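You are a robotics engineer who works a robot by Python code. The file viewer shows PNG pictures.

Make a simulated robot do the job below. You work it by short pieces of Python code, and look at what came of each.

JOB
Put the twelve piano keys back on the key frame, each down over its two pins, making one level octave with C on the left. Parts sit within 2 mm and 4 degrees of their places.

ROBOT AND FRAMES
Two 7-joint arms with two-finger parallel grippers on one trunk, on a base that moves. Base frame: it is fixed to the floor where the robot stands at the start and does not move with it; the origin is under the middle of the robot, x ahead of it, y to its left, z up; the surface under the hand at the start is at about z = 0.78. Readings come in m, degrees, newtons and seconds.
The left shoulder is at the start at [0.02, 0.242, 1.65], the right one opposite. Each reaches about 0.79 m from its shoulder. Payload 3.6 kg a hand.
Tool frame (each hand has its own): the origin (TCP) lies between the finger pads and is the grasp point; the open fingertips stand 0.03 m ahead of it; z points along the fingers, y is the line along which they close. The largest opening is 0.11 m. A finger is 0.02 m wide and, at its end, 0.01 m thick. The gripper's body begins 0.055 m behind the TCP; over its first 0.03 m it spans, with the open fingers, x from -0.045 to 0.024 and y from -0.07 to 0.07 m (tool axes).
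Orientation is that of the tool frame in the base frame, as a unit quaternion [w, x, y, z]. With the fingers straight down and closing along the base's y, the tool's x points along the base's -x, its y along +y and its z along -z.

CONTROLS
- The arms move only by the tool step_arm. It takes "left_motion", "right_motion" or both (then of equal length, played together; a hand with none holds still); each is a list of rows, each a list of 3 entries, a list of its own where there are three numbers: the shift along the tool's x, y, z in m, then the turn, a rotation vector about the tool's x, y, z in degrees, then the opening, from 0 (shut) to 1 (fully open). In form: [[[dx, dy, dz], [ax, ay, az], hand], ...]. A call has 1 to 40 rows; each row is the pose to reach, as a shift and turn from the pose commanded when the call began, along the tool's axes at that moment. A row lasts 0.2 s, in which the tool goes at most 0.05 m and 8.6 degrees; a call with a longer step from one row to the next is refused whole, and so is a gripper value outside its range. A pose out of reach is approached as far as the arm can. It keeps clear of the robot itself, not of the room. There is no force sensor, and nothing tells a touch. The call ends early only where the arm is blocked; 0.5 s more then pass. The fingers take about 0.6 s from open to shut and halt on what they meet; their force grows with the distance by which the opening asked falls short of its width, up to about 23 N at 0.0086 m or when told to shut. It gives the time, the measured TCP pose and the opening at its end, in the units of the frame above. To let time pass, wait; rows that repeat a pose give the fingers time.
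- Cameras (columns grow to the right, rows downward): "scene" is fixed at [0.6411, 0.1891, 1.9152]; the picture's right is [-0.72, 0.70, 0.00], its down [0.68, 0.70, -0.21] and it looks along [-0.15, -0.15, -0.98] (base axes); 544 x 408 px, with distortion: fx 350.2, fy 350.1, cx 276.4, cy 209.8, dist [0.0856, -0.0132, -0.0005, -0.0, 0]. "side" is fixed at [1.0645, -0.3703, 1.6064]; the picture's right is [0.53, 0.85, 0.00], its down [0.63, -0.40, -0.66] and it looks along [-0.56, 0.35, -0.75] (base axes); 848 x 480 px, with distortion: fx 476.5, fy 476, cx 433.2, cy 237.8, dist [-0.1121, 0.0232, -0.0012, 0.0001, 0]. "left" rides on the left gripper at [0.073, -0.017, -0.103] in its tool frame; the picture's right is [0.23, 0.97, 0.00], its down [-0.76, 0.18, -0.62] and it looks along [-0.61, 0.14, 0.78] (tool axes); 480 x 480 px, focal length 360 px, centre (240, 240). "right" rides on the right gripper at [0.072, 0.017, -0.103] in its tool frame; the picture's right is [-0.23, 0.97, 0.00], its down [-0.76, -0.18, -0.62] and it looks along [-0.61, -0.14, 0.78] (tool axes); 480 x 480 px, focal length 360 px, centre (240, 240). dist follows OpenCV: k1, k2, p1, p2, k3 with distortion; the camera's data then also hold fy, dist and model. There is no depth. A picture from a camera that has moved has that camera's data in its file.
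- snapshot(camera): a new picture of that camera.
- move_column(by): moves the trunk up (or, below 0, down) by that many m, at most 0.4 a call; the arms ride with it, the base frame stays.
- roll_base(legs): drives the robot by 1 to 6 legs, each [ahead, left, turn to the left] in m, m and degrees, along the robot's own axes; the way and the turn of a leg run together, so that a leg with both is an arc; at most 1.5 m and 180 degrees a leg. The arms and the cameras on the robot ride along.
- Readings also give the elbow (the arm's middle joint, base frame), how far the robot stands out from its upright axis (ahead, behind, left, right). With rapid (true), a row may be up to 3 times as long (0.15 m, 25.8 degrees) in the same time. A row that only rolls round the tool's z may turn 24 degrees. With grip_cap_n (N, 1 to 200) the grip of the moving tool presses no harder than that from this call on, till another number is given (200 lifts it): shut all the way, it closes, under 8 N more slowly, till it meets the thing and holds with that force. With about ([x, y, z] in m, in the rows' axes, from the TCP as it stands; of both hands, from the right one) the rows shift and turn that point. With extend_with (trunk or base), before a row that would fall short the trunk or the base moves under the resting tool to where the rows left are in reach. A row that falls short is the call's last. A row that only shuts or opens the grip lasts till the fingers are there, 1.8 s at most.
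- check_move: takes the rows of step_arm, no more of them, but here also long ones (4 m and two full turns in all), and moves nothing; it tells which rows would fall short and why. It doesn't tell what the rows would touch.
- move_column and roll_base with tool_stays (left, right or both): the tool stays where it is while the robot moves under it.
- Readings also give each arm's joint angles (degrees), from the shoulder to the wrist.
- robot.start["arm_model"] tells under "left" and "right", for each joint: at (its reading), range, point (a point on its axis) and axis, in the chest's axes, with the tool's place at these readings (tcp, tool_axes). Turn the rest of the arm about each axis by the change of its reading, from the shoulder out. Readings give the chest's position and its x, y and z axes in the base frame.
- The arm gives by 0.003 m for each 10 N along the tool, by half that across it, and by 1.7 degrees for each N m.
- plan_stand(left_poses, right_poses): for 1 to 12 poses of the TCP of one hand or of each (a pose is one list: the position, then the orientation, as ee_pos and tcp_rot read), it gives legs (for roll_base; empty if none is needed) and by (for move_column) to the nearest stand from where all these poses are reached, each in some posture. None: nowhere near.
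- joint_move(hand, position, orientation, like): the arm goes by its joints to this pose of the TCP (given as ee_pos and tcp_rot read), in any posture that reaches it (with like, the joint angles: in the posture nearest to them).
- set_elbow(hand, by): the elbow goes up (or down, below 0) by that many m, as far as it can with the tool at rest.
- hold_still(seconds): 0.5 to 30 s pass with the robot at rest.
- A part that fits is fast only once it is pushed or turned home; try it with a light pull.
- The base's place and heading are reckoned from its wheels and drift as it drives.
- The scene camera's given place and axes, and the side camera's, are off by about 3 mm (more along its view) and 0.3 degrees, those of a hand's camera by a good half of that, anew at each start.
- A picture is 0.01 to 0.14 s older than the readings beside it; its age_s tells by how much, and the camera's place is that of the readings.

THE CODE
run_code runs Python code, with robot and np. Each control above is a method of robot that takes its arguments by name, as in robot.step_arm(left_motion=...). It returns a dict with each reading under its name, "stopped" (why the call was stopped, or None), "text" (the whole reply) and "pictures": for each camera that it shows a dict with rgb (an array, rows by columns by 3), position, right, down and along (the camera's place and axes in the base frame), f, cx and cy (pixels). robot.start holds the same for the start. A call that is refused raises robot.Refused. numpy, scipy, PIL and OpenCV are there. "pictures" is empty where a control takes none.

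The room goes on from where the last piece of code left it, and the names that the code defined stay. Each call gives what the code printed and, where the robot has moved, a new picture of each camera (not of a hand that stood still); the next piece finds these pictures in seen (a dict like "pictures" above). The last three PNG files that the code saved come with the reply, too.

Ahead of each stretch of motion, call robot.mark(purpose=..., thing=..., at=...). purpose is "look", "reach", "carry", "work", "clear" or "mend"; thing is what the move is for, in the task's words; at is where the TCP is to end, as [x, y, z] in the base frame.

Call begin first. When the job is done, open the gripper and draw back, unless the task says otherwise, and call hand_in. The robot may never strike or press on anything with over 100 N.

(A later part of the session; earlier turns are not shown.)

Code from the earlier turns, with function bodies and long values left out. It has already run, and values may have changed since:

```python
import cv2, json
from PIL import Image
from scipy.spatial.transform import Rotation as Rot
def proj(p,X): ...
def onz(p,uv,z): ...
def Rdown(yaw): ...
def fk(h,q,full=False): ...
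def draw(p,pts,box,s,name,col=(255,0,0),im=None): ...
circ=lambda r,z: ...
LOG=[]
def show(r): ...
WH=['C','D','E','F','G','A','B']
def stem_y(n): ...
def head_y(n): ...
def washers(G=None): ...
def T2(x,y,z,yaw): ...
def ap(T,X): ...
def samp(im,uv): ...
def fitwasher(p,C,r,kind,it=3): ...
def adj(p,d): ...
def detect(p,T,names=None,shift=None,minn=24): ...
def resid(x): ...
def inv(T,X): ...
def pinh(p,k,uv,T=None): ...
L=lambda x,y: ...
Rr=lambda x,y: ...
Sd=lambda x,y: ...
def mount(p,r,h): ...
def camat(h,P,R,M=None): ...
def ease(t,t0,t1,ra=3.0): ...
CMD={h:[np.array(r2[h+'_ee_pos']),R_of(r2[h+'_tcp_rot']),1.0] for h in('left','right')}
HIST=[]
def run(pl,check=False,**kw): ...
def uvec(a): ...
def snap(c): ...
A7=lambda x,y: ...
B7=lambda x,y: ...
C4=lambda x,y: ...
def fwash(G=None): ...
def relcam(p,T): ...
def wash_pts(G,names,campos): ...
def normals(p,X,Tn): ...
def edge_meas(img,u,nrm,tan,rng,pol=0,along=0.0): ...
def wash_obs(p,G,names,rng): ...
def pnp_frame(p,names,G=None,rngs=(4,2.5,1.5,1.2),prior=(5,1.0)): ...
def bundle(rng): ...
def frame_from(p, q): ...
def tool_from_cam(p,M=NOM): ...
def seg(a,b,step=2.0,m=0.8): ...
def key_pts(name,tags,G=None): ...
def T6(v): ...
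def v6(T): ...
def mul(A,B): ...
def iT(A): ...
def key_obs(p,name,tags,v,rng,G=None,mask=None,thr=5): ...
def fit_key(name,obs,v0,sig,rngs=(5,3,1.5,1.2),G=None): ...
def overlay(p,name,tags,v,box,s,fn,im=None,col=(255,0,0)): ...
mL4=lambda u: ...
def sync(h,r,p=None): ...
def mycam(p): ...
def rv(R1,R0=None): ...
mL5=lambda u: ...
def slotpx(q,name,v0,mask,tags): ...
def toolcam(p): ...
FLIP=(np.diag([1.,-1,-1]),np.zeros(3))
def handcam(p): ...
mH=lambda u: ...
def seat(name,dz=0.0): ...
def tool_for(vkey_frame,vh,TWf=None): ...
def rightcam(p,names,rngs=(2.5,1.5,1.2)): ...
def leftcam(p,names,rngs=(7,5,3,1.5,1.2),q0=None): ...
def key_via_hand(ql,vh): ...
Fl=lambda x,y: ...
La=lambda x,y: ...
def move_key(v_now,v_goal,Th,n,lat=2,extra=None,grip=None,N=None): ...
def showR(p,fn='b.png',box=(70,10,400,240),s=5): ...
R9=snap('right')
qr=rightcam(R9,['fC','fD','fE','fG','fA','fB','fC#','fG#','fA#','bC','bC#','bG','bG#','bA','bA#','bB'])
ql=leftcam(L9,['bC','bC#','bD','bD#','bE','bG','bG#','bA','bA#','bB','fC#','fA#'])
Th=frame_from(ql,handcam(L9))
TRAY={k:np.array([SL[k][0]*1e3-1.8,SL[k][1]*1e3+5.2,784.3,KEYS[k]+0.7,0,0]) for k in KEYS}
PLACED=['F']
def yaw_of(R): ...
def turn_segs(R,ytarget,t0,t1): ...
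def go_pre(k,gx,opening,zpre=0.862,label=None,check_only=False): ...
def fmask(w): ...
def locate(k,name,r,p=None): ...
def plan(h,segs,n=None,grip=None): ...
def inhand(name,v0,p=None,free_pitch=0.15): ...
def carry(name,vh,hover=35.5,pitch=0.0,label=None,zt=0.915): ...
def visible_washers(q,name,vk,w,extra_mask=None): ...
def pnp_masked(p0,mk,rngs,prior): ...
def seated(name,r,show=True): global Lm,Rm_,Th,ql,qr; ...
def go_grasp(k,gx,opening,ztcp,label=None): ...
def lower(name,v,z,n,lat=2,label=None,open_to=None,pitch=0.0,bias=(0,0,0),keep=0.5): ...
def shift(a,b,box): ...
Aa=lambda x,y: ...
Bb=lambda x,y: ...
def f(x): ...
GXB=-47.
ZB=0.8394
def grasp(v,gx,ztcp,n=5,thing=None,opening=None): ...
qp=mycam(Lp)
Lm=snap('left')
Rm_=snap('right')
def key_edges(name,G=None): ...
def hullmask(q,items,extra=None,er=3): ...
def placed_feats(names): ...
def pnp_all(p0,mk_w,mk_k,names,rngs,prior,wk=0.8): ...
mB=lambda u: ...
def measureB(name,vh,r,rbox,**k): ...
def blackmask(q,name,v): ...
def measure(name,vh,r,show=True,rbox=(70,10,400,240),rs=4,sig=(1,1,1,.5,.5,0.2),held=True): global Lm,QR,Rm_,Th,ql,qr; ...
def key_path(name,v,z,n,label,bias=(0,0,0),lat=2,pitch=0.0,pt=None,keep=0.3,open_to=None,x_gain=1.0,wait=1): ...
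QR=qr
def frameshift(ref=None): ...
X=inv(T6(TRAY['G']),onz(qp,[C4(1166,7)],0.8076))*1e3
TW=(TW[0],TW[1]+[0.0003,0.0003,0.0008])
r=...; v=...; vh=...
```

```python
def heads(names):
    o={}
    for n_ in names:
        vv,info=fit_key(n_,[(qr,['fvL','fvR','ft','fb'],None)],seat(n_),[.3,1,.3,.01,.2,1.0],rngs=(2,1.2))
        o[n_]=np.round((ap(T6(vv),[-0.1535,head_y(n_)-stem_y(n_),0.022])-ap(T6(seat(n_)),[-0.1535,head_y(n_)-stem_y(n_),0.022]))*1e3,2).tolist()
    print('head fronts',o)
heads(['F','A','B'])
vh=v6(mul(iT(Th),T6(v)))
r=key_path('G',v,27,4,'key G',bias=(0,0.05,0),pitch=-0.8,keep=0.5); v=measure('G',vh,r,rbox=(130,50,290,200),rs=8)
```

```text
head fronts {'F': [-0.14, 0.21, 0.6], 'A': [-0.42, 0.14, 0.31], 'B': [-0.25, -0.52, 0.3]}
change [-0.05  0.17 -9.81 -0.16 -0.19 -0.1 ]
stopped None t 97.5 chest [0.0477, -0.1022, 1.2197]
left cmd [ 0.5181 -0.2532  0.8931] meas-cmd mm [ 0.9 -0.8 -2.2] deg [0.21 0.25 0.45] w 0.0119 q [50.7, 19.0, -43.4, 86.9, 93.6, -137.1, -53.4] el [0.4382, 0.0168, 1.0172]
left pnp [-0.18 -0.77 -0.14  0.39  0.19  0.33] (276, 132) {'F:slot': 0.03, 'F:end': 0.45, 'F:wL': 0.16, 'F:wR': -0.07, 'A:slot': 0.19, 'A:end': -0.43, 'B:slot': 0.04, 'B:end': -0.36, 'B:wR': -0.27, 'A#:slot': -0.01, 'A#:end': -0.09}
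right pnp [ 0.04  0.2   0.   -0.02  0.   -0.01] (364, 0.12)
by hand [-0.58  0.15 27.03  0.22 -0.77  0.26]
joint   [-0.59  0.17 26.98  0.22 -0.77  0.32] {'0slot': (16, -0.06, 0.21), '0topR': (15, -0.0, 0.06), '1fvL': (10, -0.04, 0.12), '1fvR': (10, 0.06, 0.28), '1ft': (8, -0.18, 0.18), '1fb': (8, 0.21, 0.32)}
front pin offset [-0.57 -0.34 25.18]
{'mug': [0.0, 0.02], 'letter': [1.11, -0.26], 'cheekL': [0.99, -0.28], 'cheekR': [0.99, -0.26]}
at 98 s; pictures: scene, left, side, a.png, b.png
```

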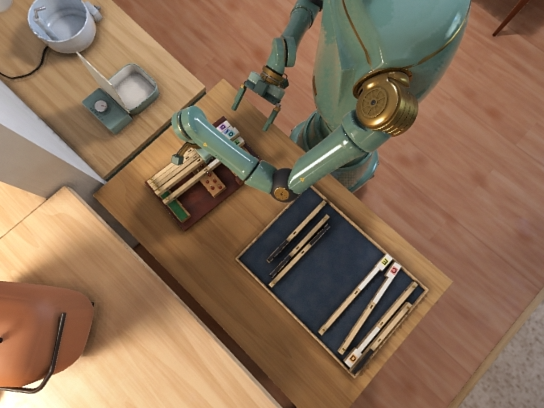

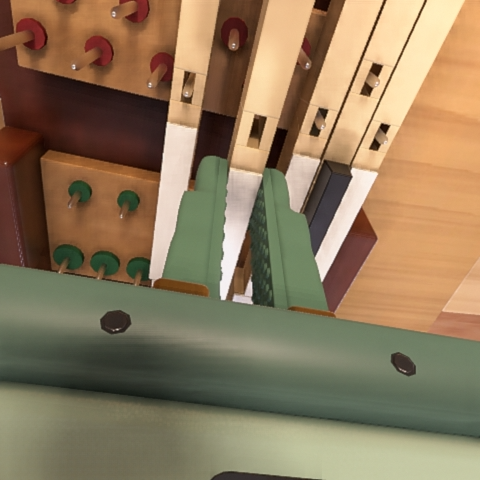

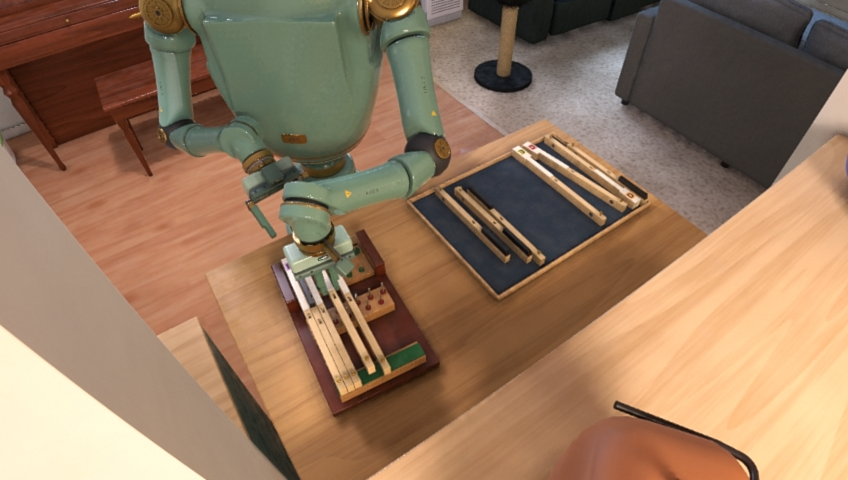

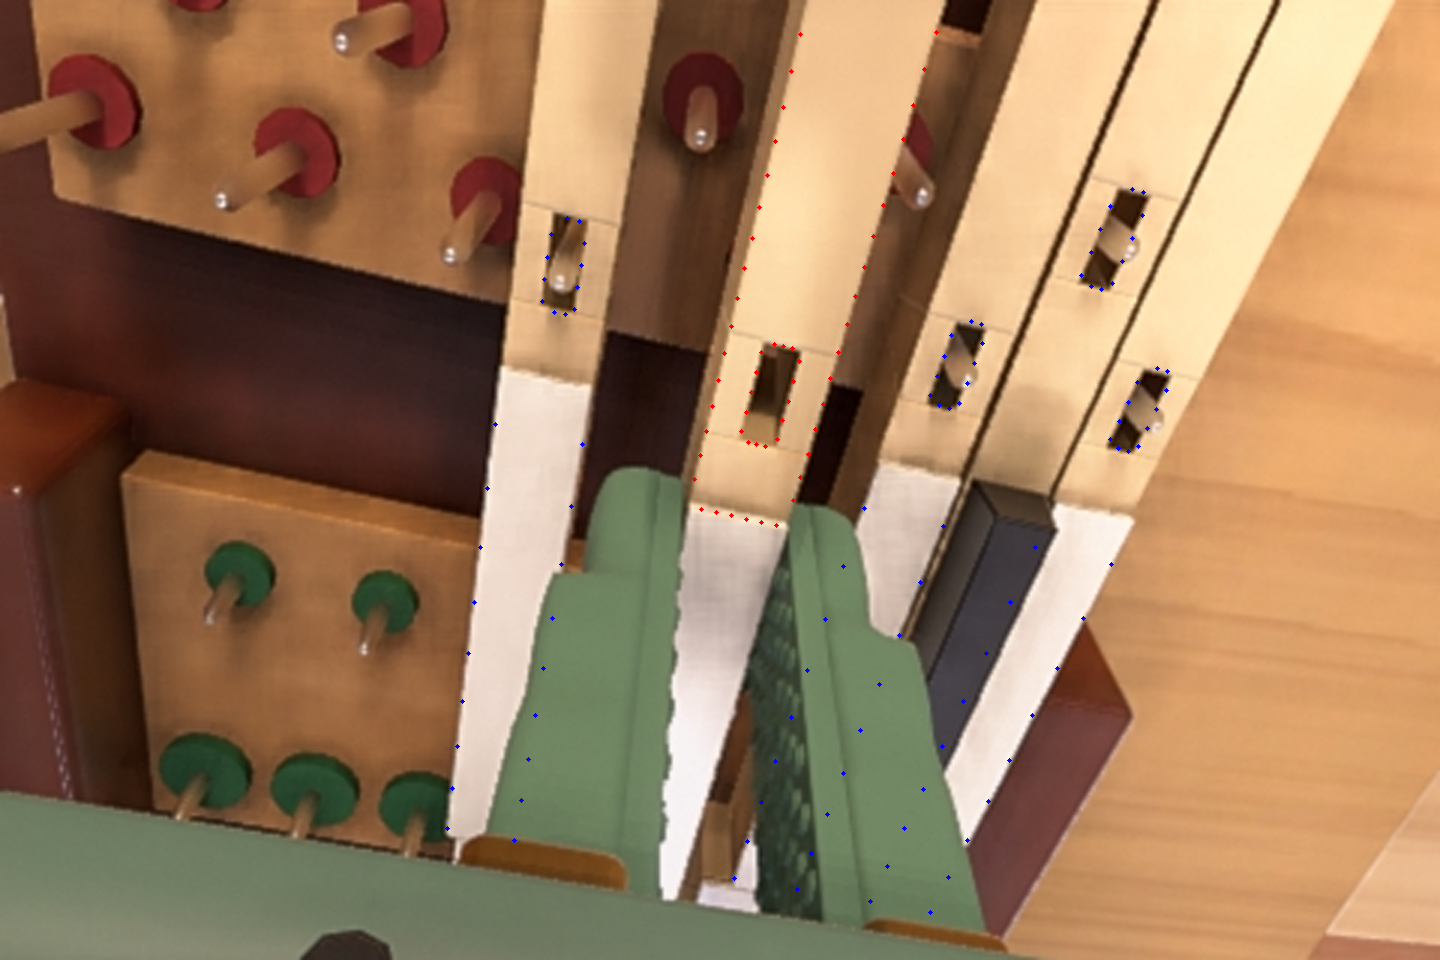

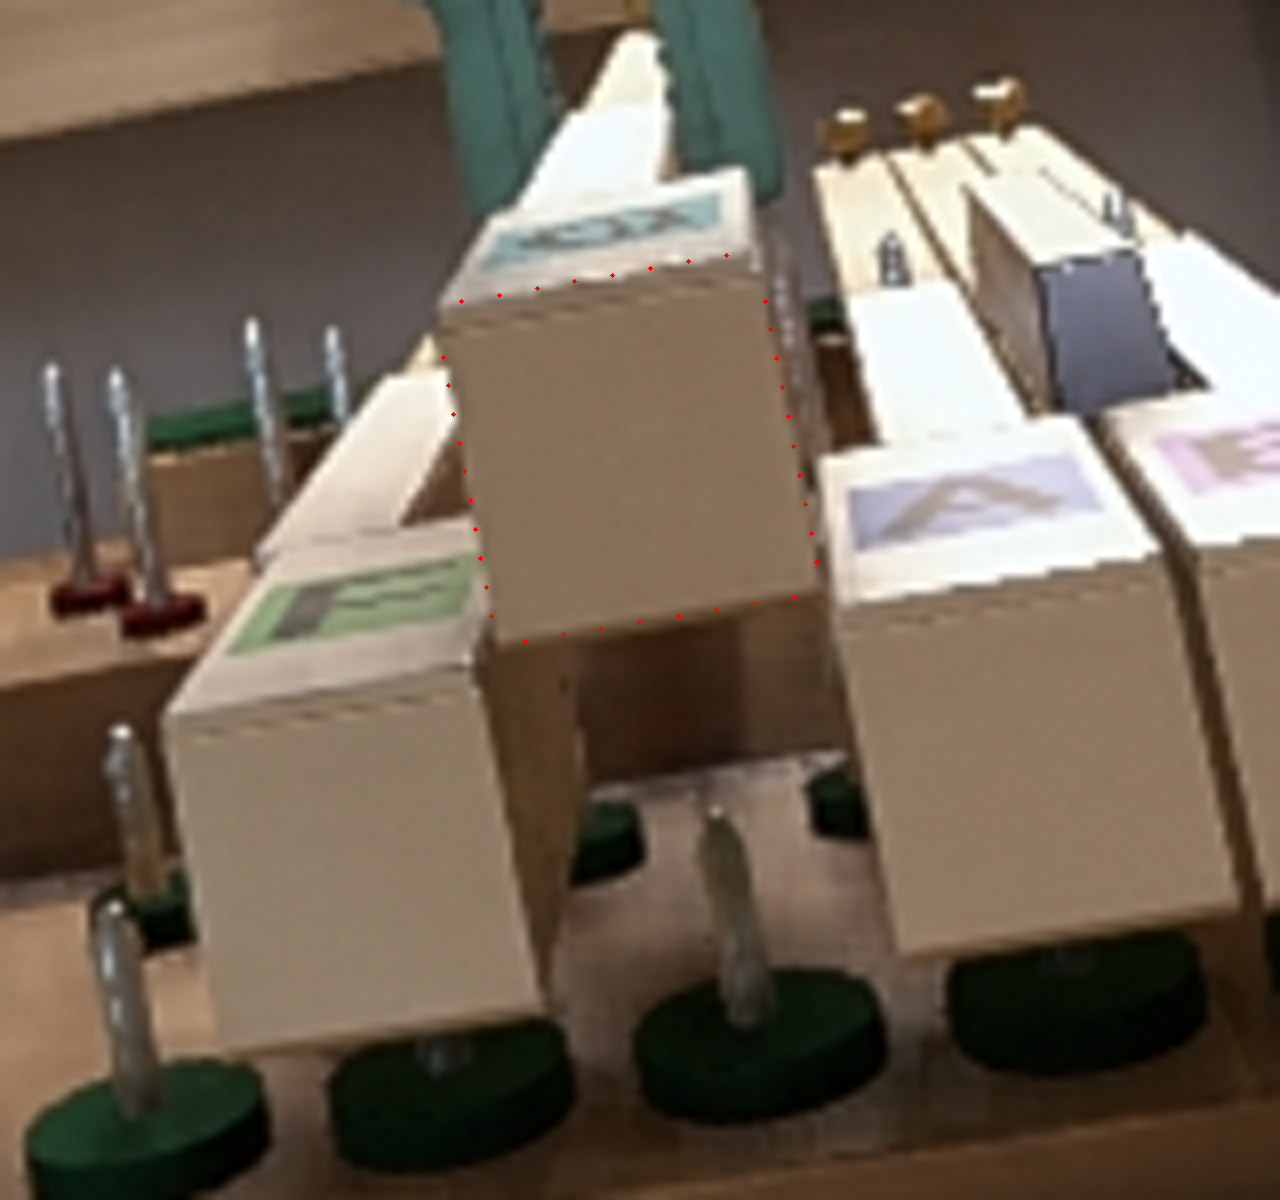

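```python
r=key_path('G',v,0.8,8,'key G',bias=(0,0.08,-0.05),lat=3,pt=(4,8),keep=0.5,open_to=15.8,x_gain=0.8)
v=measure('G',vh,r,held=False,sig=(1,1,1,.5,.5,.5))
```

```text
change [  0.48  -0.09 -26.18  -0.27   0.77  -0.16]
stopped None t 100.0 chest [0.0476, -0.1022, 1.2197]
left cmd [ 0.5193 -0.2534  0.8673] meas-cmd mm [-0.7 -1.8 -0.9] deg [ 0.12 -0.06  0.04] w 0.0158 q [48.4, 18.0, -42.8, 83.9, 87.3, -131.4, -60.2] el [0.4258, 0.0172, 1.0077]
left pnp [-0.5  -1.24  0.09  0.46 -0.1   0.06] (193, 117) {'F:slot': 0.05, 'F:end': 0.47, 'F:wL': 0.22, 'A:slot': -0.31, 'A:end': -0.36, 'B:slot': 0.26, 'B:end': -0.28, 'B:wR': -0.14, 'A#:slot': 0.05, 'A#:end': -0.08}
right pnp [-0.05  0.07  0.01 -0.02 -0.01 -0.01] (316, 0.11)
joint   [-0.28 -0.28  0.02 -0.33  0.17  0.15] {'0slot': (16, -0.09, 0.26), '0topR': (15, 0.11, 0.13), '1fvL': (10, -0.06, 0.06), '1fvR': (10, 0.09, 0.16), '1ft': (8, 0.1, 0.22), '1fb': (8, -0.57, 0.58)}
front pin offset [-0.29  0.47  0.4 ]
{'mug': [-0.02, -0.04], 'letter': [1.31, -0.3], 'cheekL': [1.02, -0.3], 'cheekR': [1.22, -0.26]}
at 100 s; pictures: scene, left, side, a.png, b.png
```

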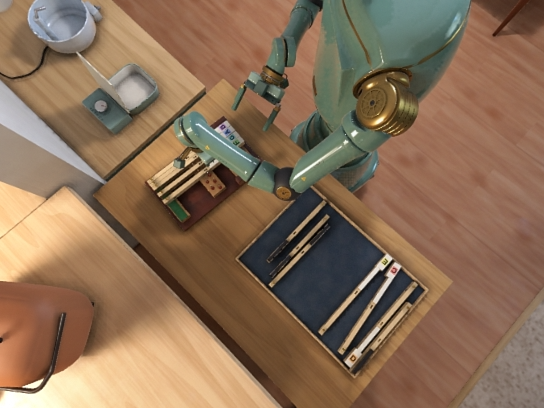

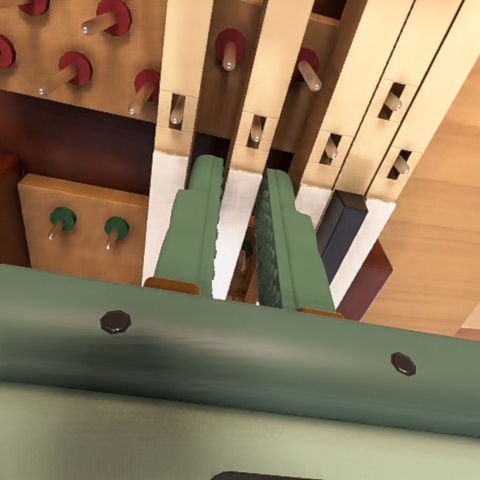

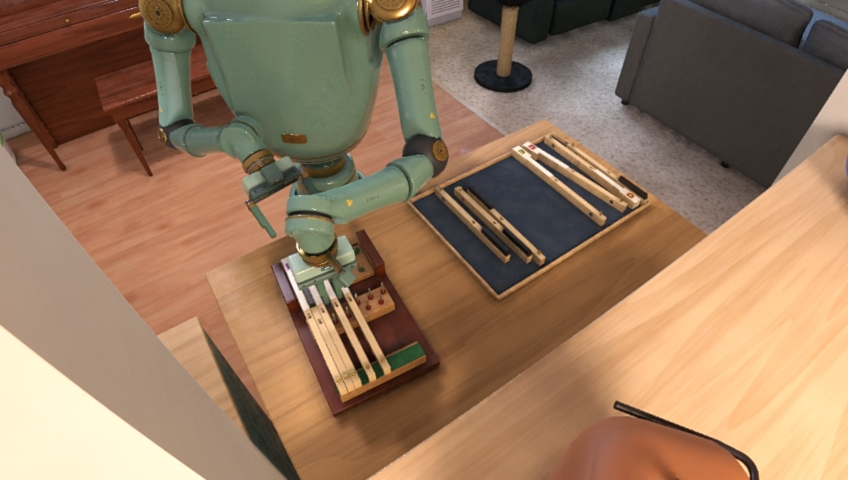

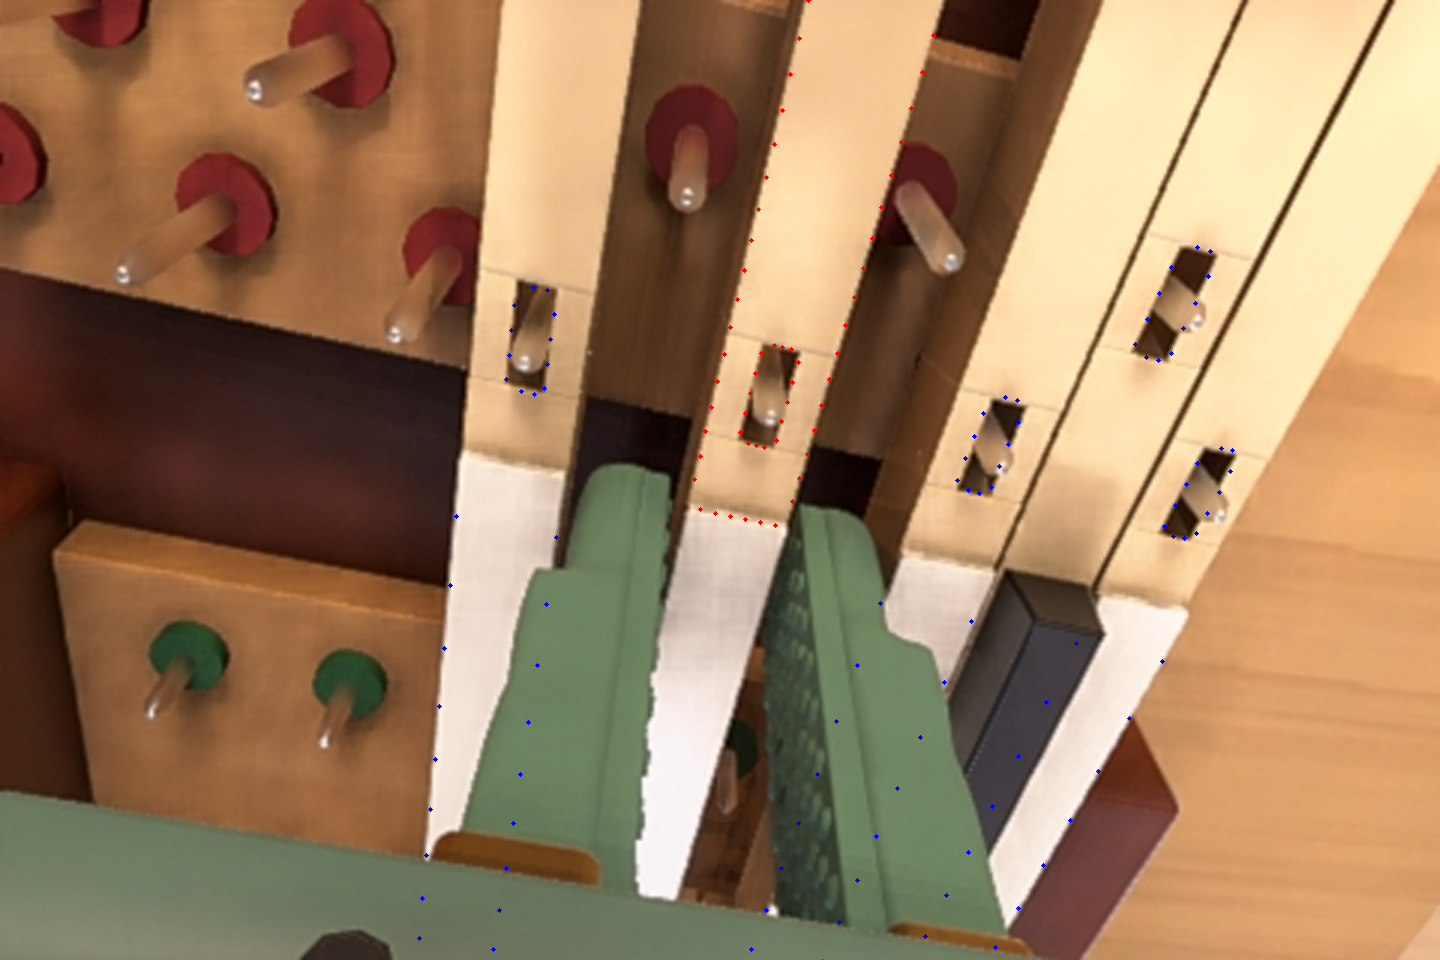

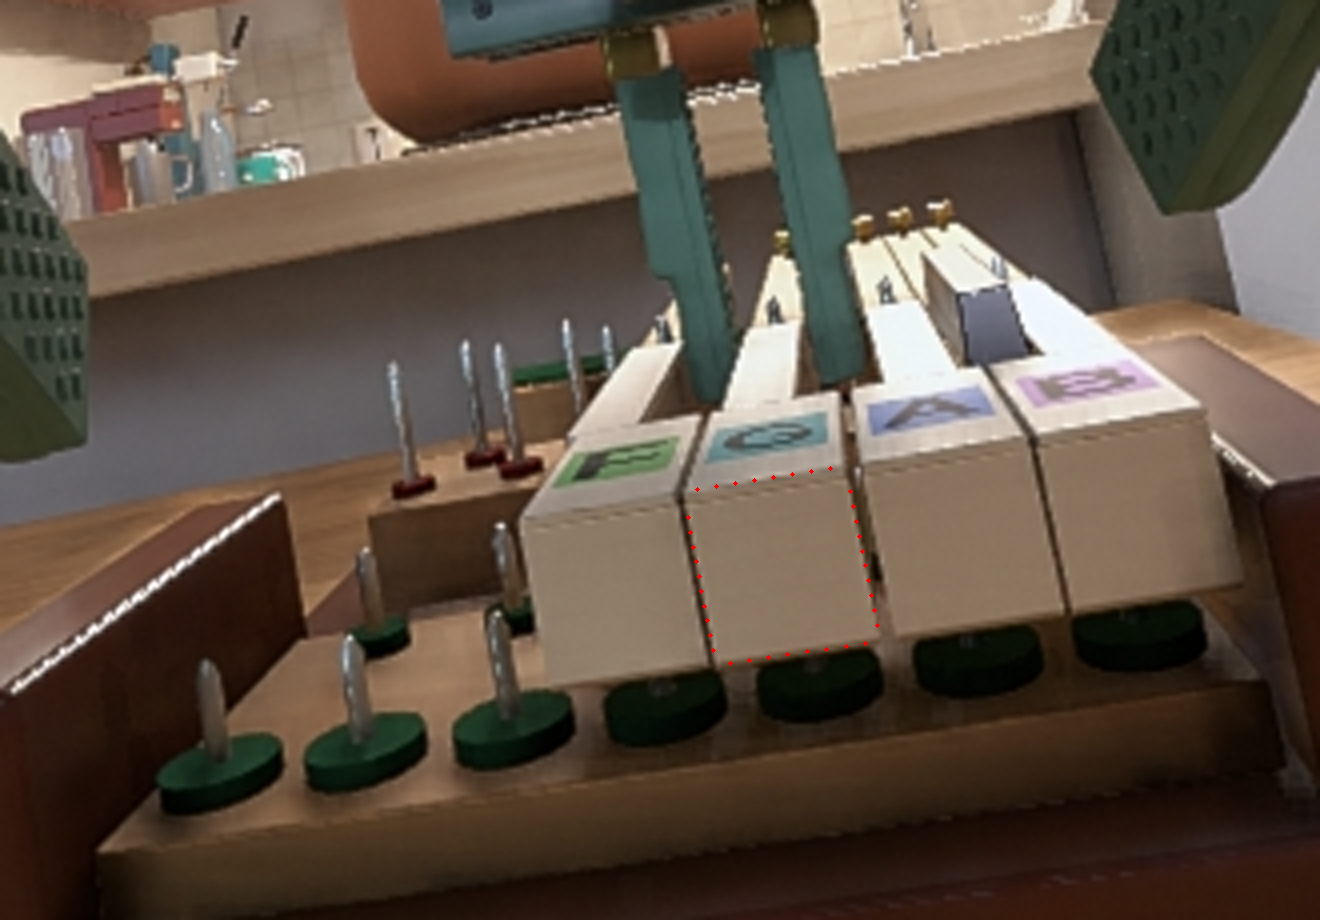

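```python
PLACED.append('G'); QR=qr
r=go_pre('k5',GXB,20,zpre=0.862,label='black key for G#')
if r: v=locate('k5','G#',r); Lp=snap('left'); qp=mycam(Lp)
```

```text
every row is in reach
stopped None t 106.6 chest [0.0484, -0.1013, 1.2166]
left cmd [0.5683 0.5123 0.862 ] meas-cmd mm [-1.2 -2.6  0.7] deg [ 0.34  0.24 -0.08] w 0.0204 q [80.5, 94.9, -137.5, 40.6, 165.1, -65.2, -17.8] el [0.3831, 0.3418, 1.198]
located [520.1066 513.5119 784.3001 182.828   -0.0001  -0.0002] vs expected [-1.21  3.34  0.23] {'0slot': (16, -0.09, 0.18), '0topL': (14, -0.14, 0.14), '0topR': (15, 0.27, 0.27), '0bb': (6, 0.12, 0.13)}
at 107 s; pictures: scene, left, side, a.png
```

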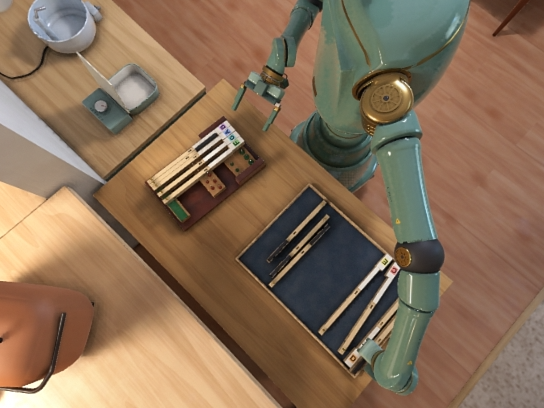

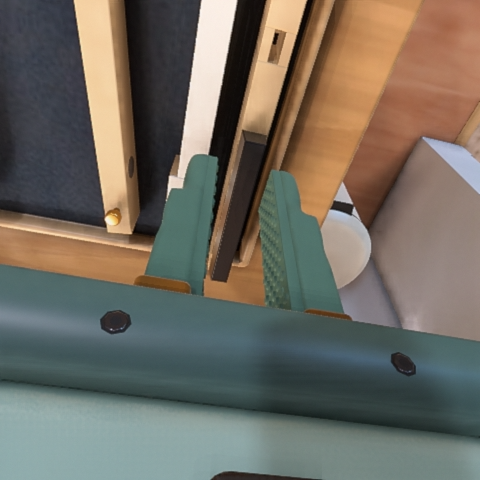

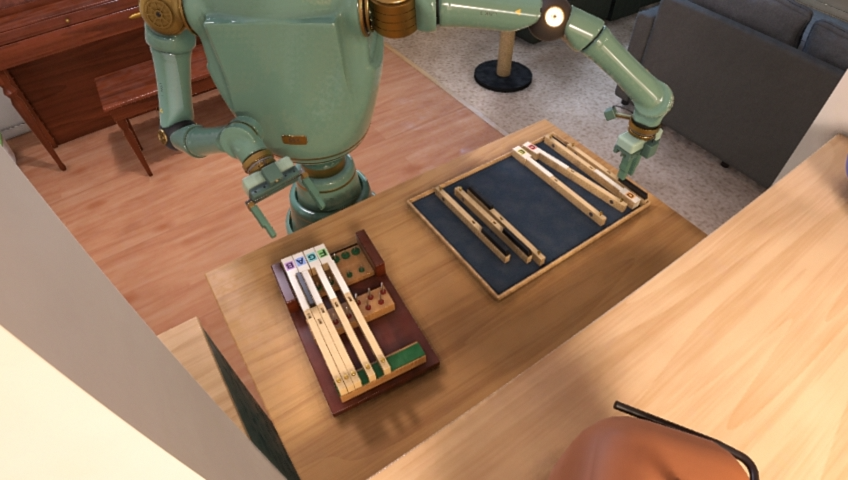

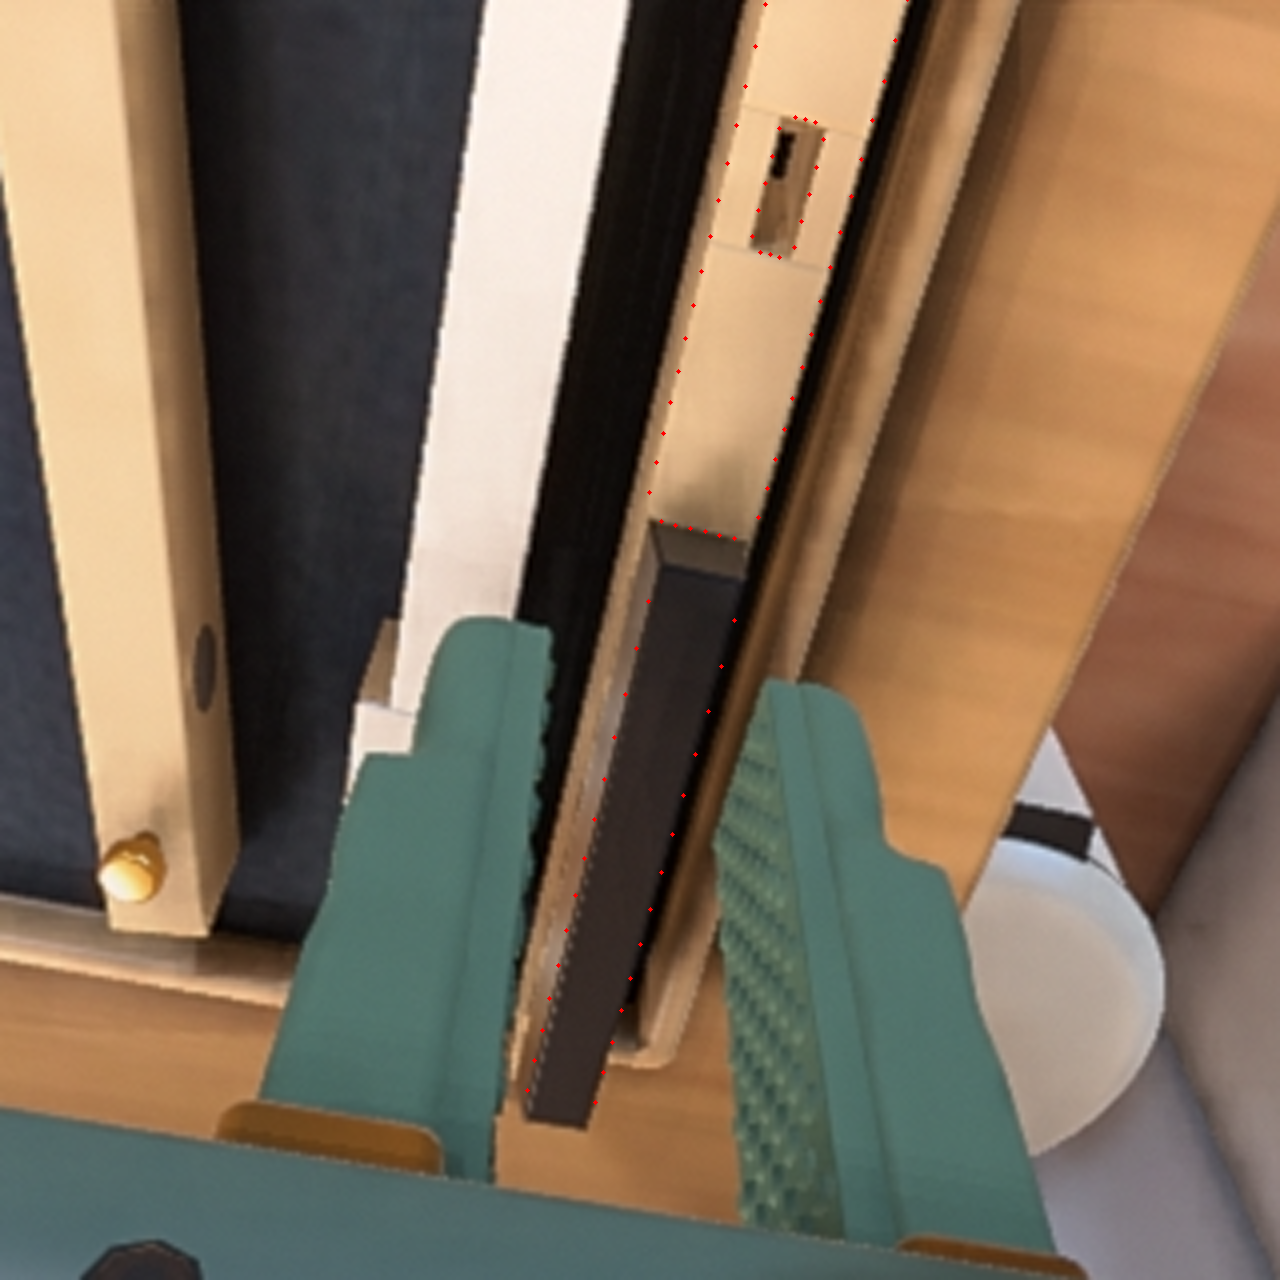

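```python
vk5=v.copy()
vv,info=fit_key('D',[(qp,['whiteL','whiteR'],fmask(20.4))],TRAY['D']+[0,2.5,0,0,0,0],[.1,3,0.01,0.5,.01,.01],rngs=(6,4,2,1.2)); print('D',np.round(vv-TRAY['D'],2),info); TRAY['D']=vv
print('D head step',inv(T6(vv),onz(qp,[C4(357,702)],0.8076))*1e3)
def grasp(v,gx,ztcp,n=5,thing=None,opening=None):
    P=ap(T6(v),[gx*1e-3,0,0]); P[2]=ztcp; R=Rdown(v[3]-180); d=P-CMD['left'][0]
    k=max(2,n-3)
    pl=dict(left=plan('left',[(0,k,d*[1,1,0],rv(R),2),(0,n,d*[0,0,1],None)],n+1,grip=([(0,1,opening/110)] if opening else [])+[(n,n+1,0.0)]))
    print('shift',np.round(d*1e3,1),np.round(rv(R),2))
    if 'every row' not in run(pl,check=True)['text']: return None
    robot.mark(purpose='reach',thing=thing,at=[float(a) for a in P])
    return run(pl)
r=grasp(vk5,GXB,ZB-0.0005,n=4,thing='black key for G#')
if r:
    Lg=snap('left'); vh=inhand('G#',[47,0,-54.8,0,0,0],Lg)
    overlay(handcam(Lg),'G#',['slot','topL','topR','bb','btL','btR'],vh,(130,0,380,320),4,'a.png')
```

```text
D [0.   2.42 0.   0.67 0.   0.  ] {'0whiteL': (19, -0.17, 0.17), '0whiteR': (16, 0.28, 0.28)}
D head step [[-103.2298    9.9841   23.2986]]
shift [ -1.2   3.5 -23.1] [0.   0.   0.23]
left hand would fall short: row 2, 3, 4, 5 (row 2: joint 3, 5 at its end (1 is at the shoulder); short by 0.008 m and 0.0 degrees; another posture of the arm reaches the last pose; with extend_with the robot looks for a place from which the rows are in reach)
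at 107 s; pictures: scene, side
```

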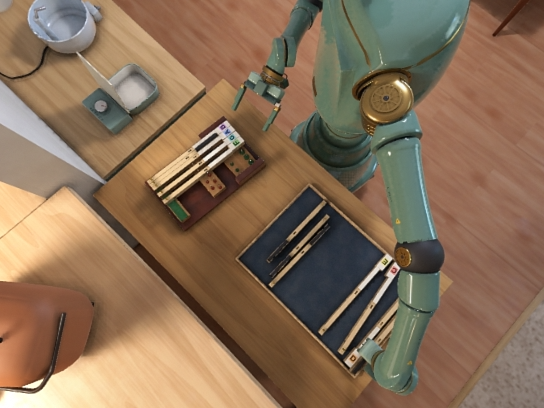

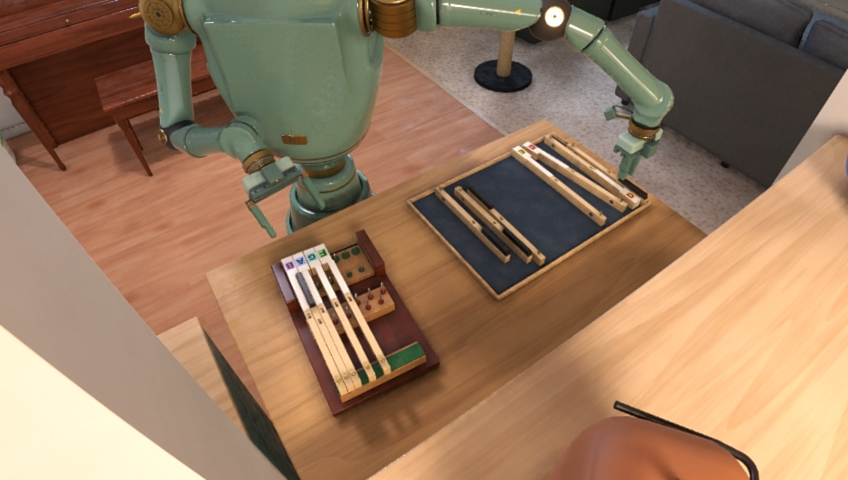

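```python
rl=HIST[-1][0]; q=np.array(rl['left_joint angles']); Rc=np.array(rl['chest axes']).T; pc=np.array(rl['chest position'])
P_,R_=fk('left',q); print(Rc@P_+pc)
def swivel(q,sgn,steps=40,h=0.06):
    q=np.array(q,float); P_,R_=fk('left',q); prev=None; out=[]
    for i in range(steps):
        p,R,pts,axs=fk('left',q,True); J=np.r_[np.cross(axs,p-pts).T,axs.T]; nvec=np.linalg.svd(J)[2][-1]
        if prev is None: nvec=nvec*np.sign(nvec[2])*sgn
        elif nvec@prev<0: nvec=-nvec
        prev=nvec; e=np.r_[P_-p,Rot.from_matrix(R_@R.T).as_rotvec()]
        q=q+np.degrees(h*nvec+np.linalg.pinv(J)@e); out.append((q.copy(),Rc@pts[3]+pc))
    return out
for sgn in(1,-1):
    for qq,el in swivel(q,sgn,90 if sgn>0 else 20)[::6]: print(sgn,np.round(qq),np.round(el,3))
```

```text
[0.568  0.5103 0.8632]
1 [  78.   95. -136.   41.  166.  -65.  -18.] [0.381 0.342 1.196]
1 [  62.   94. -124.   41.  171.  -64.  -20.] [0.386 0.339 1.198]
1 [  46.   93. -111.   41.  175.  -63.  -22.] [0.389 0.336 1.2  ]
1 [ 30.  93. -98.  41. 178. -63. -23.] [0.392 0.334 1.201]
1 [ 15.  93. -85.  41. 180. -63. -24.] [0.395 0.333 1.202]
1 [ -1.  93. -72.  41. 183. -62. -25.] [0.397 0.331 1.203]
1 [-16.  94. -59.  41. 187. -62. -27.] [0.4   0.328 1.203]
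1 [-32.  94. -47.  41. 192. -62. -29.] [0.404 0.325 1.204]
1 [-48.  96. -37.  41. 199. -62. -31.] [0.41  0.32  1.204]
1 [-63.  99. -32.  41. 211. -62. -36.] [0.42  0.312 1.203]
1 [-75. 102. -32.  41. 227. -65. -40.] [0.431 0.301 1.198]
1 [-85. 106. -35.  41. 243. -68. -44.] [0.441 0.289 1.19 ]
1 [-94. 110. -39.  41. 260. -73. -46.] [0.449 0.277 1.177]
1 [-103.  113.  -45.   41.  277.  -79.  -46.] [0.454 0.267 1.162]
1 [-112.  117.  -51.   41.  293.  -86.  -44.] [0.455 0.259 1.144]
-1 [  83.   95. -139.   41.  164.  -65.  -17.] [0.381 0.342 1.196]
-1 [  99.   98. -147.   41.  155.  -68.  -14.] [0.373 0.347 1.19 ]
-1 [ 114.  101. -149.   41.  143.  -72.   -9.] [0.362 0.352 1.18 ]
-1 [ 126.  106. -146.   41.  129.  -79.   -4.] [0.35  0.356 1.164]
at 107 s; pictures: none, as the robot has not moved
```

```python
Pg=ap(T6(vk5),[GXB*1e-3,0,0])+[-0.001,-0.002,0]; Pg[2]=0.839; Rg=Rdown(vk5[3]-180)
pitch0=np.degrees(np.arcsin(-Rc[2,0])); print('chest pitch',pitch0)
for dz in(0,0.02,0.03,0.045,0.06):
    fw=np.array([np.cos(np.radians(-36.2)),np.sin(np.radians(-36.2)),0]); lf_=np.array([-fw[1],fw[0],0])
    pc2=pc+fw*0.2*dz-[0,0,dz]; Rc2=Rot.from_rotvec(lf_*np.radians(pitch0*dz/0.2)).as_matrix()@Rc
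    qq=q.copy(); Pt=Rc2.T@(Pg-pc2); Rt=Rc2.T@Rg.as_matrix()
    for i in range(200):
        p,R,pts,axs=fk('left',qq,True); J=np.r_[np.cross(axs,p-pts).T,axs.T]; e=np.r_[Pt-p,Rot.from_matrix(Rt@R.T).as_rotvec()]
        qq=qq+np.degrees(0.1*np.linalg.pinv(J)@e)
    c=[a for s_ in(1,-1) for a,_ in swivel(qq,s_,40,0.04)]
    mg=lambda a:min(147-abs(a[2]),164-abs(a[4]),170-a[0])
    b=max([a for a in c if a[0]<115],key=mg); print(dz,np.round(qq),np.round(b),round(mg(b),1))
```

```text
chest pitch 6.984452125042995
0 [  68.   86. -152.   33.  199.  -64.  -31.] [ 11.  87. -82.  34. 183. -64. -25.] -19.0
0.02 [  81.   94. -143.   39.  172.  -64.  -21.] [  93.   95. -150.   39.  166.  -65.  -19.] -3.0
0.03 [  81.   97. -135.   41.  164.  -66.  -18.] [  92.   98. -140.   41.  158.  -68.  -15.] 6.4
0.045 [  80.  100. -127.   44.  156.  -68.  -14.] [  92.  102. -131.   44.  148.  -71.  -10.] 15.7
0.06 [  79.  103. -120.   46.  152.  -71.  -11.] [  94.  105. -124.   46.  141.  -75.   -6.] 22.7
at 107 s; pictures: none, as the robot has not moved
```

```python
robot.mark(purpose='reach',thing='black key for G#',at=[0.567,0.516,0.839])
r=robot.move_column(by=-0.04,tool_stays='both'); show(r); LOG.append(r)
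print((np.array(r['left_ee_pos'])-CMD['left'][0])*1e3)
TRAY['k5']=vk5.copy(); v=locate('k5','G#',r); Rm_=snap('right'); frameshift(); showR(Rm_,s=4)
```

```text
stopped None t 107.8
left [0.5672, 0.5105, 0.8626] [2.52 0.22 0.35] w 0.0204 q [80.3, 103.3, -119.3, 47.2, 148.7, -71.6, -9.2] el [0.3595, 0.35, 1.1782]
right [0.3184, -0.2473, 0.9029] [ 10.84 -57.66   0.06] w 0.11 q [14.5, 16.3, -55.4, 133.8, 22.6, -78.8, 38.5] el [-0.0707, -0.3959, 0.8741]
base [0.0126, -0.0758, -36.2] chest [0.0572, -0.1078, 1.1795]
[-1.07  -1.808  0.6  ]
located [520.2538 512.8846 784.3002 182.8656  -0.0003  -0.0003] vs expected [ 0.15 -0.63  0.04] {'0slot': (16, -0.09, 0.13), '0topL': (14, -0.16, 0.16), '0topR': (15, 0.26, 0.26), '0bb': (6, 0.13, 0.13)}
{'mug': [-0.34, -0.38], 'letter': [-0.45, -2.98], 'cheekL': [0.04, -2.25], 'cheekR': [-0.7, -2.69]}
at 108 s; pictures: scene, side, a.png, b.png
```

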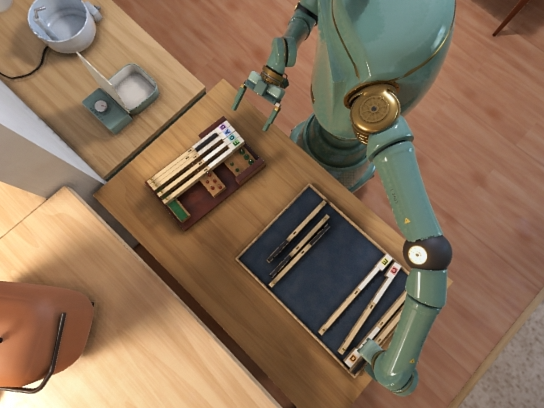

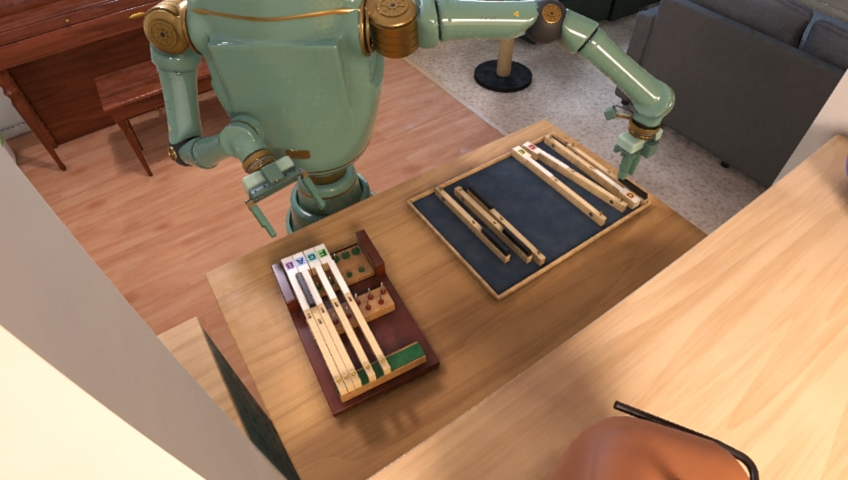

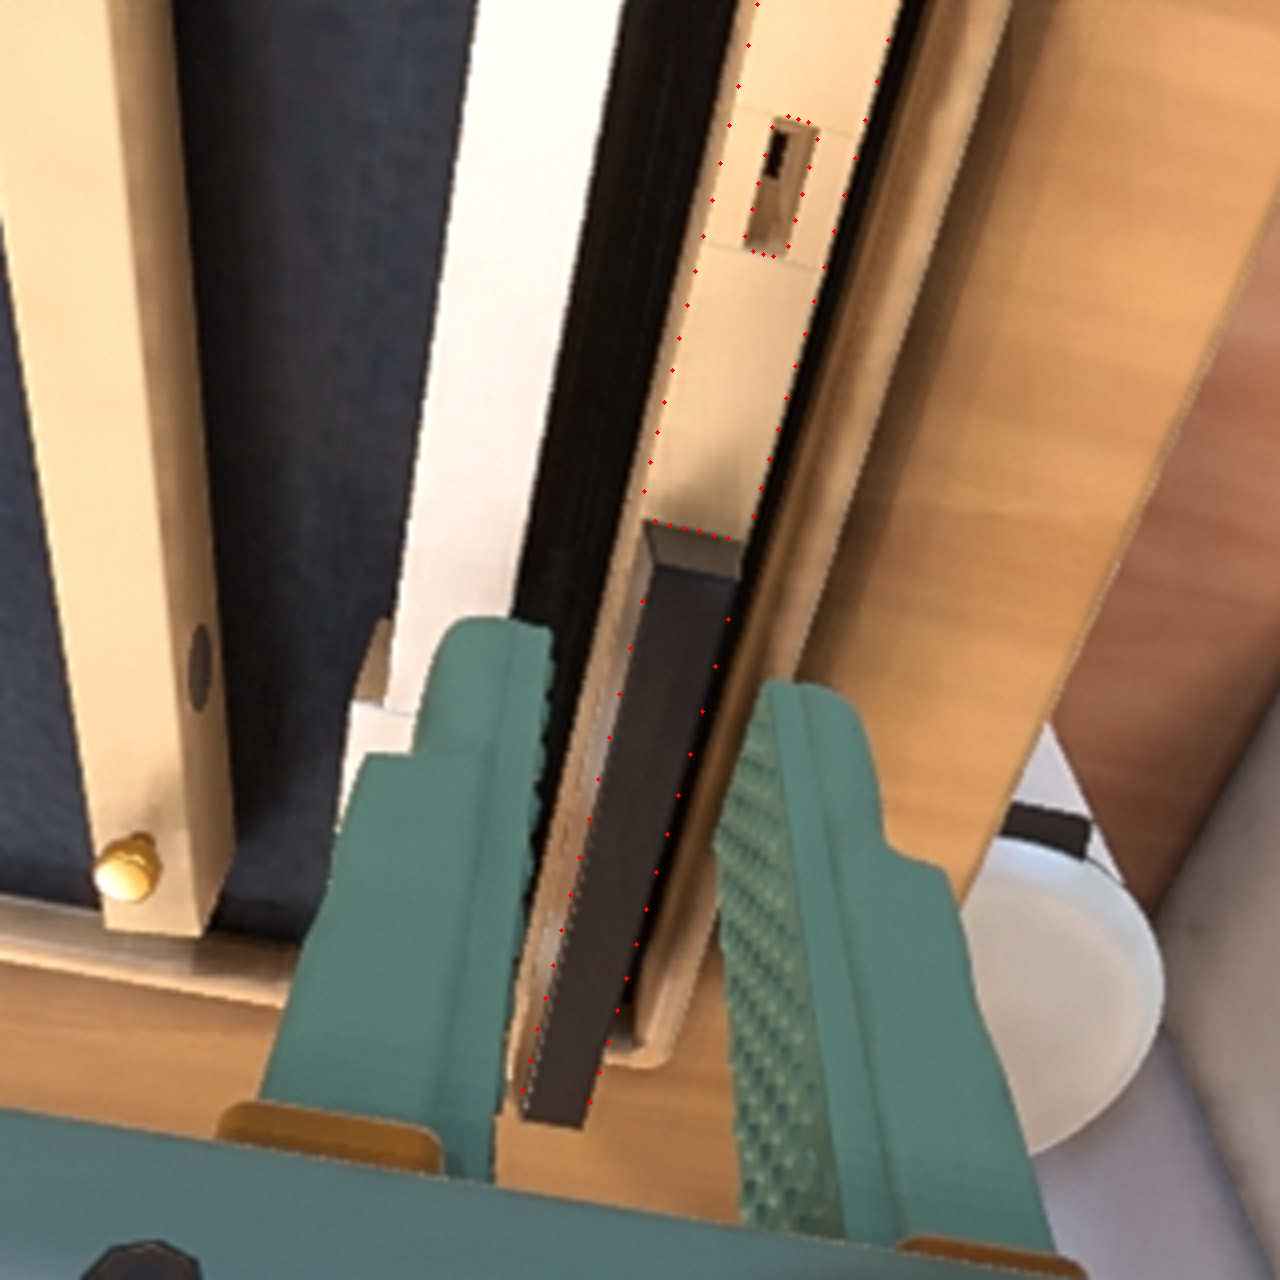

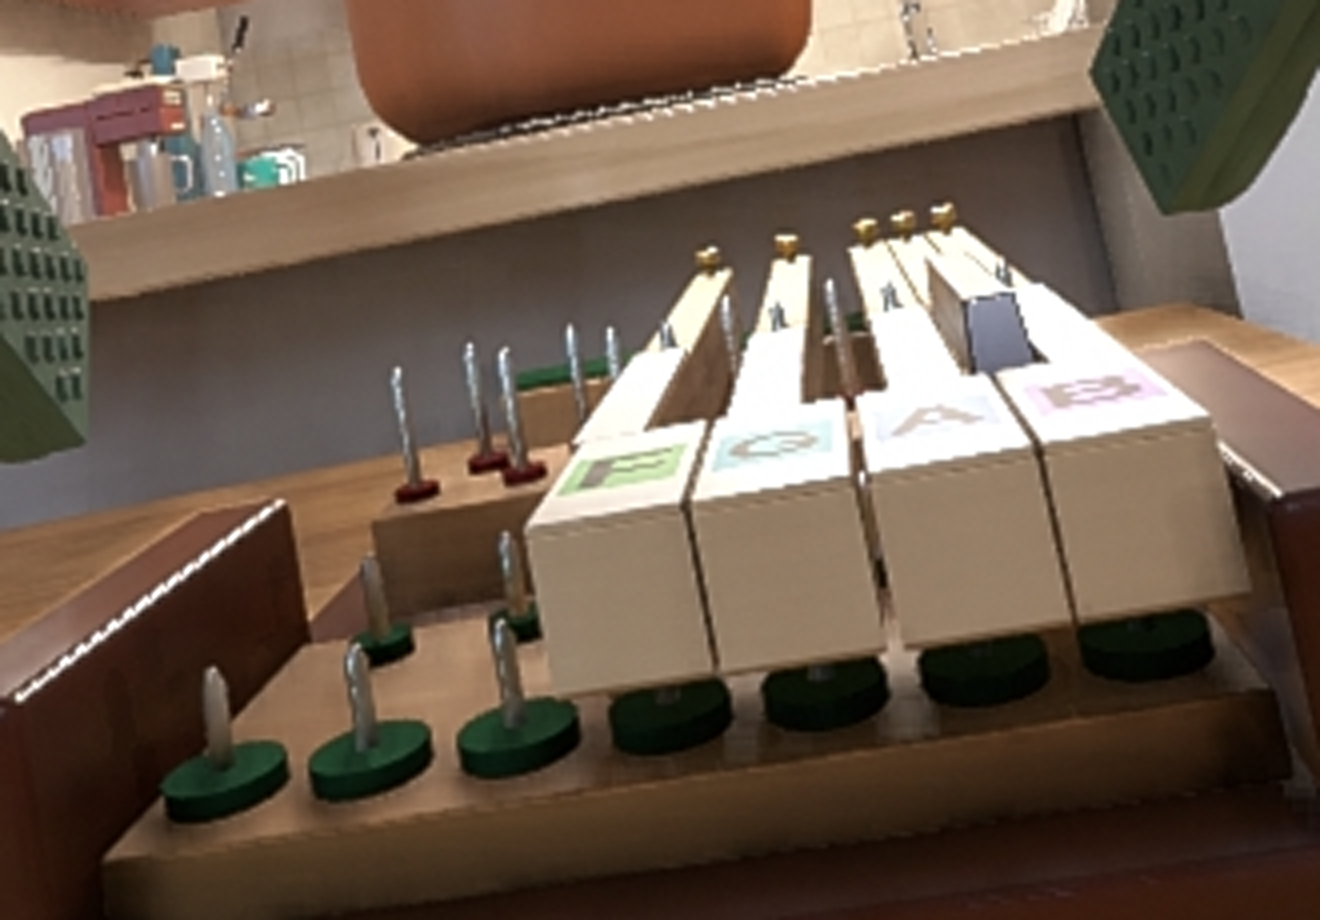

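```python
q1=dict(QR); q1['rgb']=Rm_['rgb']; pl_=[(n,seat(n),False) for n in PLACED]
q1,d,st=pnp_masked(q1,hullmask(q1,pl_,er=7),(4,2.5,1.5),(2,0.1)); print(np.round(d,2),st)
QR,d,st=pnp_masked(q1,hullmask(q1,pl_),(1.5,1.2),(1,0.1)); print(np.round(d,2),st); qr=QR; R9=Rm_; heads(['F','G','A','B'])
r=grasp(v,GXB,ZB-0.0005,n=4,thing='black key for G#')
if r:
    Lg=snap('left'); vh=inhand('G#',[47,0,-54.8,0,0,0],Lg)
    if 0.0085<r['left_width']<0.012 and abs(vh[1])<1.2:
        r=carry('G#',vh,hover=37,pitch=-2.5,label='black key G#',zt=0.932)
        if r: v=measure('G#',vh,r,rbox=(100,40,300,220),rs=7,sig=(1,1,1.5,.5,1.0,2.0))
```

```text
[-0.12  0.5   1.17 -0.03 -0.05  0.03] (310, 0.1)
[-0.02  0.07 -0.04 -0.01 -0.01 -0.01] (326, 0.11)
head fronts {'F': [-0.09, 0.6, 0.55], 'G': [-0.35, 0.56, 0.26], 'A': [-0.44, -0.52, 0.2], 'B': [-0.18, -0.5, 0.31]}
shift [ -1.1   2.9 -23.1] [0.   0.   0.27]
every row is in reach
stopped None t 109.4 chest [0.0574, -0.108, 1.1794]
left cmd [0.5672 0.5152 0.8389] meas-cmd mm [-1.4 -1.9  0.4] deg [0.68 0.13 0.11] w 0.0101 q [83.7, 99.7, -131.1, 43.4, 156.3, -67.2, -14.4] el [0.3719, 0.3441, 1.1635]
in hand [ 46.9745  -0.0305 -54.799   -0.2061   0.1128  -0.0002] {'0slot': (16, -0.05, 0.15), '0topL': (15, -0.19, 0.23), '0topR': (16, 0.26, 0.26), '0bb': (6, -0.15, 0.15)}
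every row is in reach
stopped None t 116.1 chest [0.0584, -0.1096, 1.1764]
left cmd [ 0.5153 -0.267   0.9137] meas-cmd mm [ 0.5 -0.9 -1.7] deg [0.03 0.1  0.09] w 0.01 q [77.7, 29.8, -73.4, 93.6, 109.6, -119.1, -46.5] el [0.509, 0.0241, 1.0796]
left pnp [-0.35 -0.93 -1.56  0.32  0.12  0.  ] (279, 167) {'F:slot': 0.11, 'F:end': 0.54, 'F:wL': 0.34, 'F:wR': 0.03, 'A:end': -0.33, 'A:slot': -0.32, 'B:slot': 0.21, 'B:end': -0.31, 'B:wR': -0.15, 'A#:slot': -0.02, 'A#:end': -0.06, 'G:slot': -0.2, 'G:end': -0.09, 'G:wL': 0.08}
right pnp [ 0.15 -0.18 -0.65  0.02  0.07 -0.05] (317, 0.11)
by hand [-0.68 -0.07 35.39 -0.01 -2.38  0.32]
joint   [-0.95  0.72 34.6   0.1  -1.9   1.87] {'0slot': (16, 0.01, 0.15), '0topR': (14, -0.14, 0.61), '0bb': (6, -0.04, 0.08), '1fvL': (9, -0.07, 0.1), '1fvR': (10, 0.6, 0.6), '1fb': (6, 0.19, 0.21), '1ft': (6, -0.16, 0.16)}
front pin offset [-0.9   0.54 31.29]
{'mug': [0.27, 0.31], 'letter': [1.03, 1.95], 'cheekL': [0.54, 1.48], 'cheekR': [1.22, 1.64]}
at 116 s; pictures: scene, left, side, a.png, b.png
```

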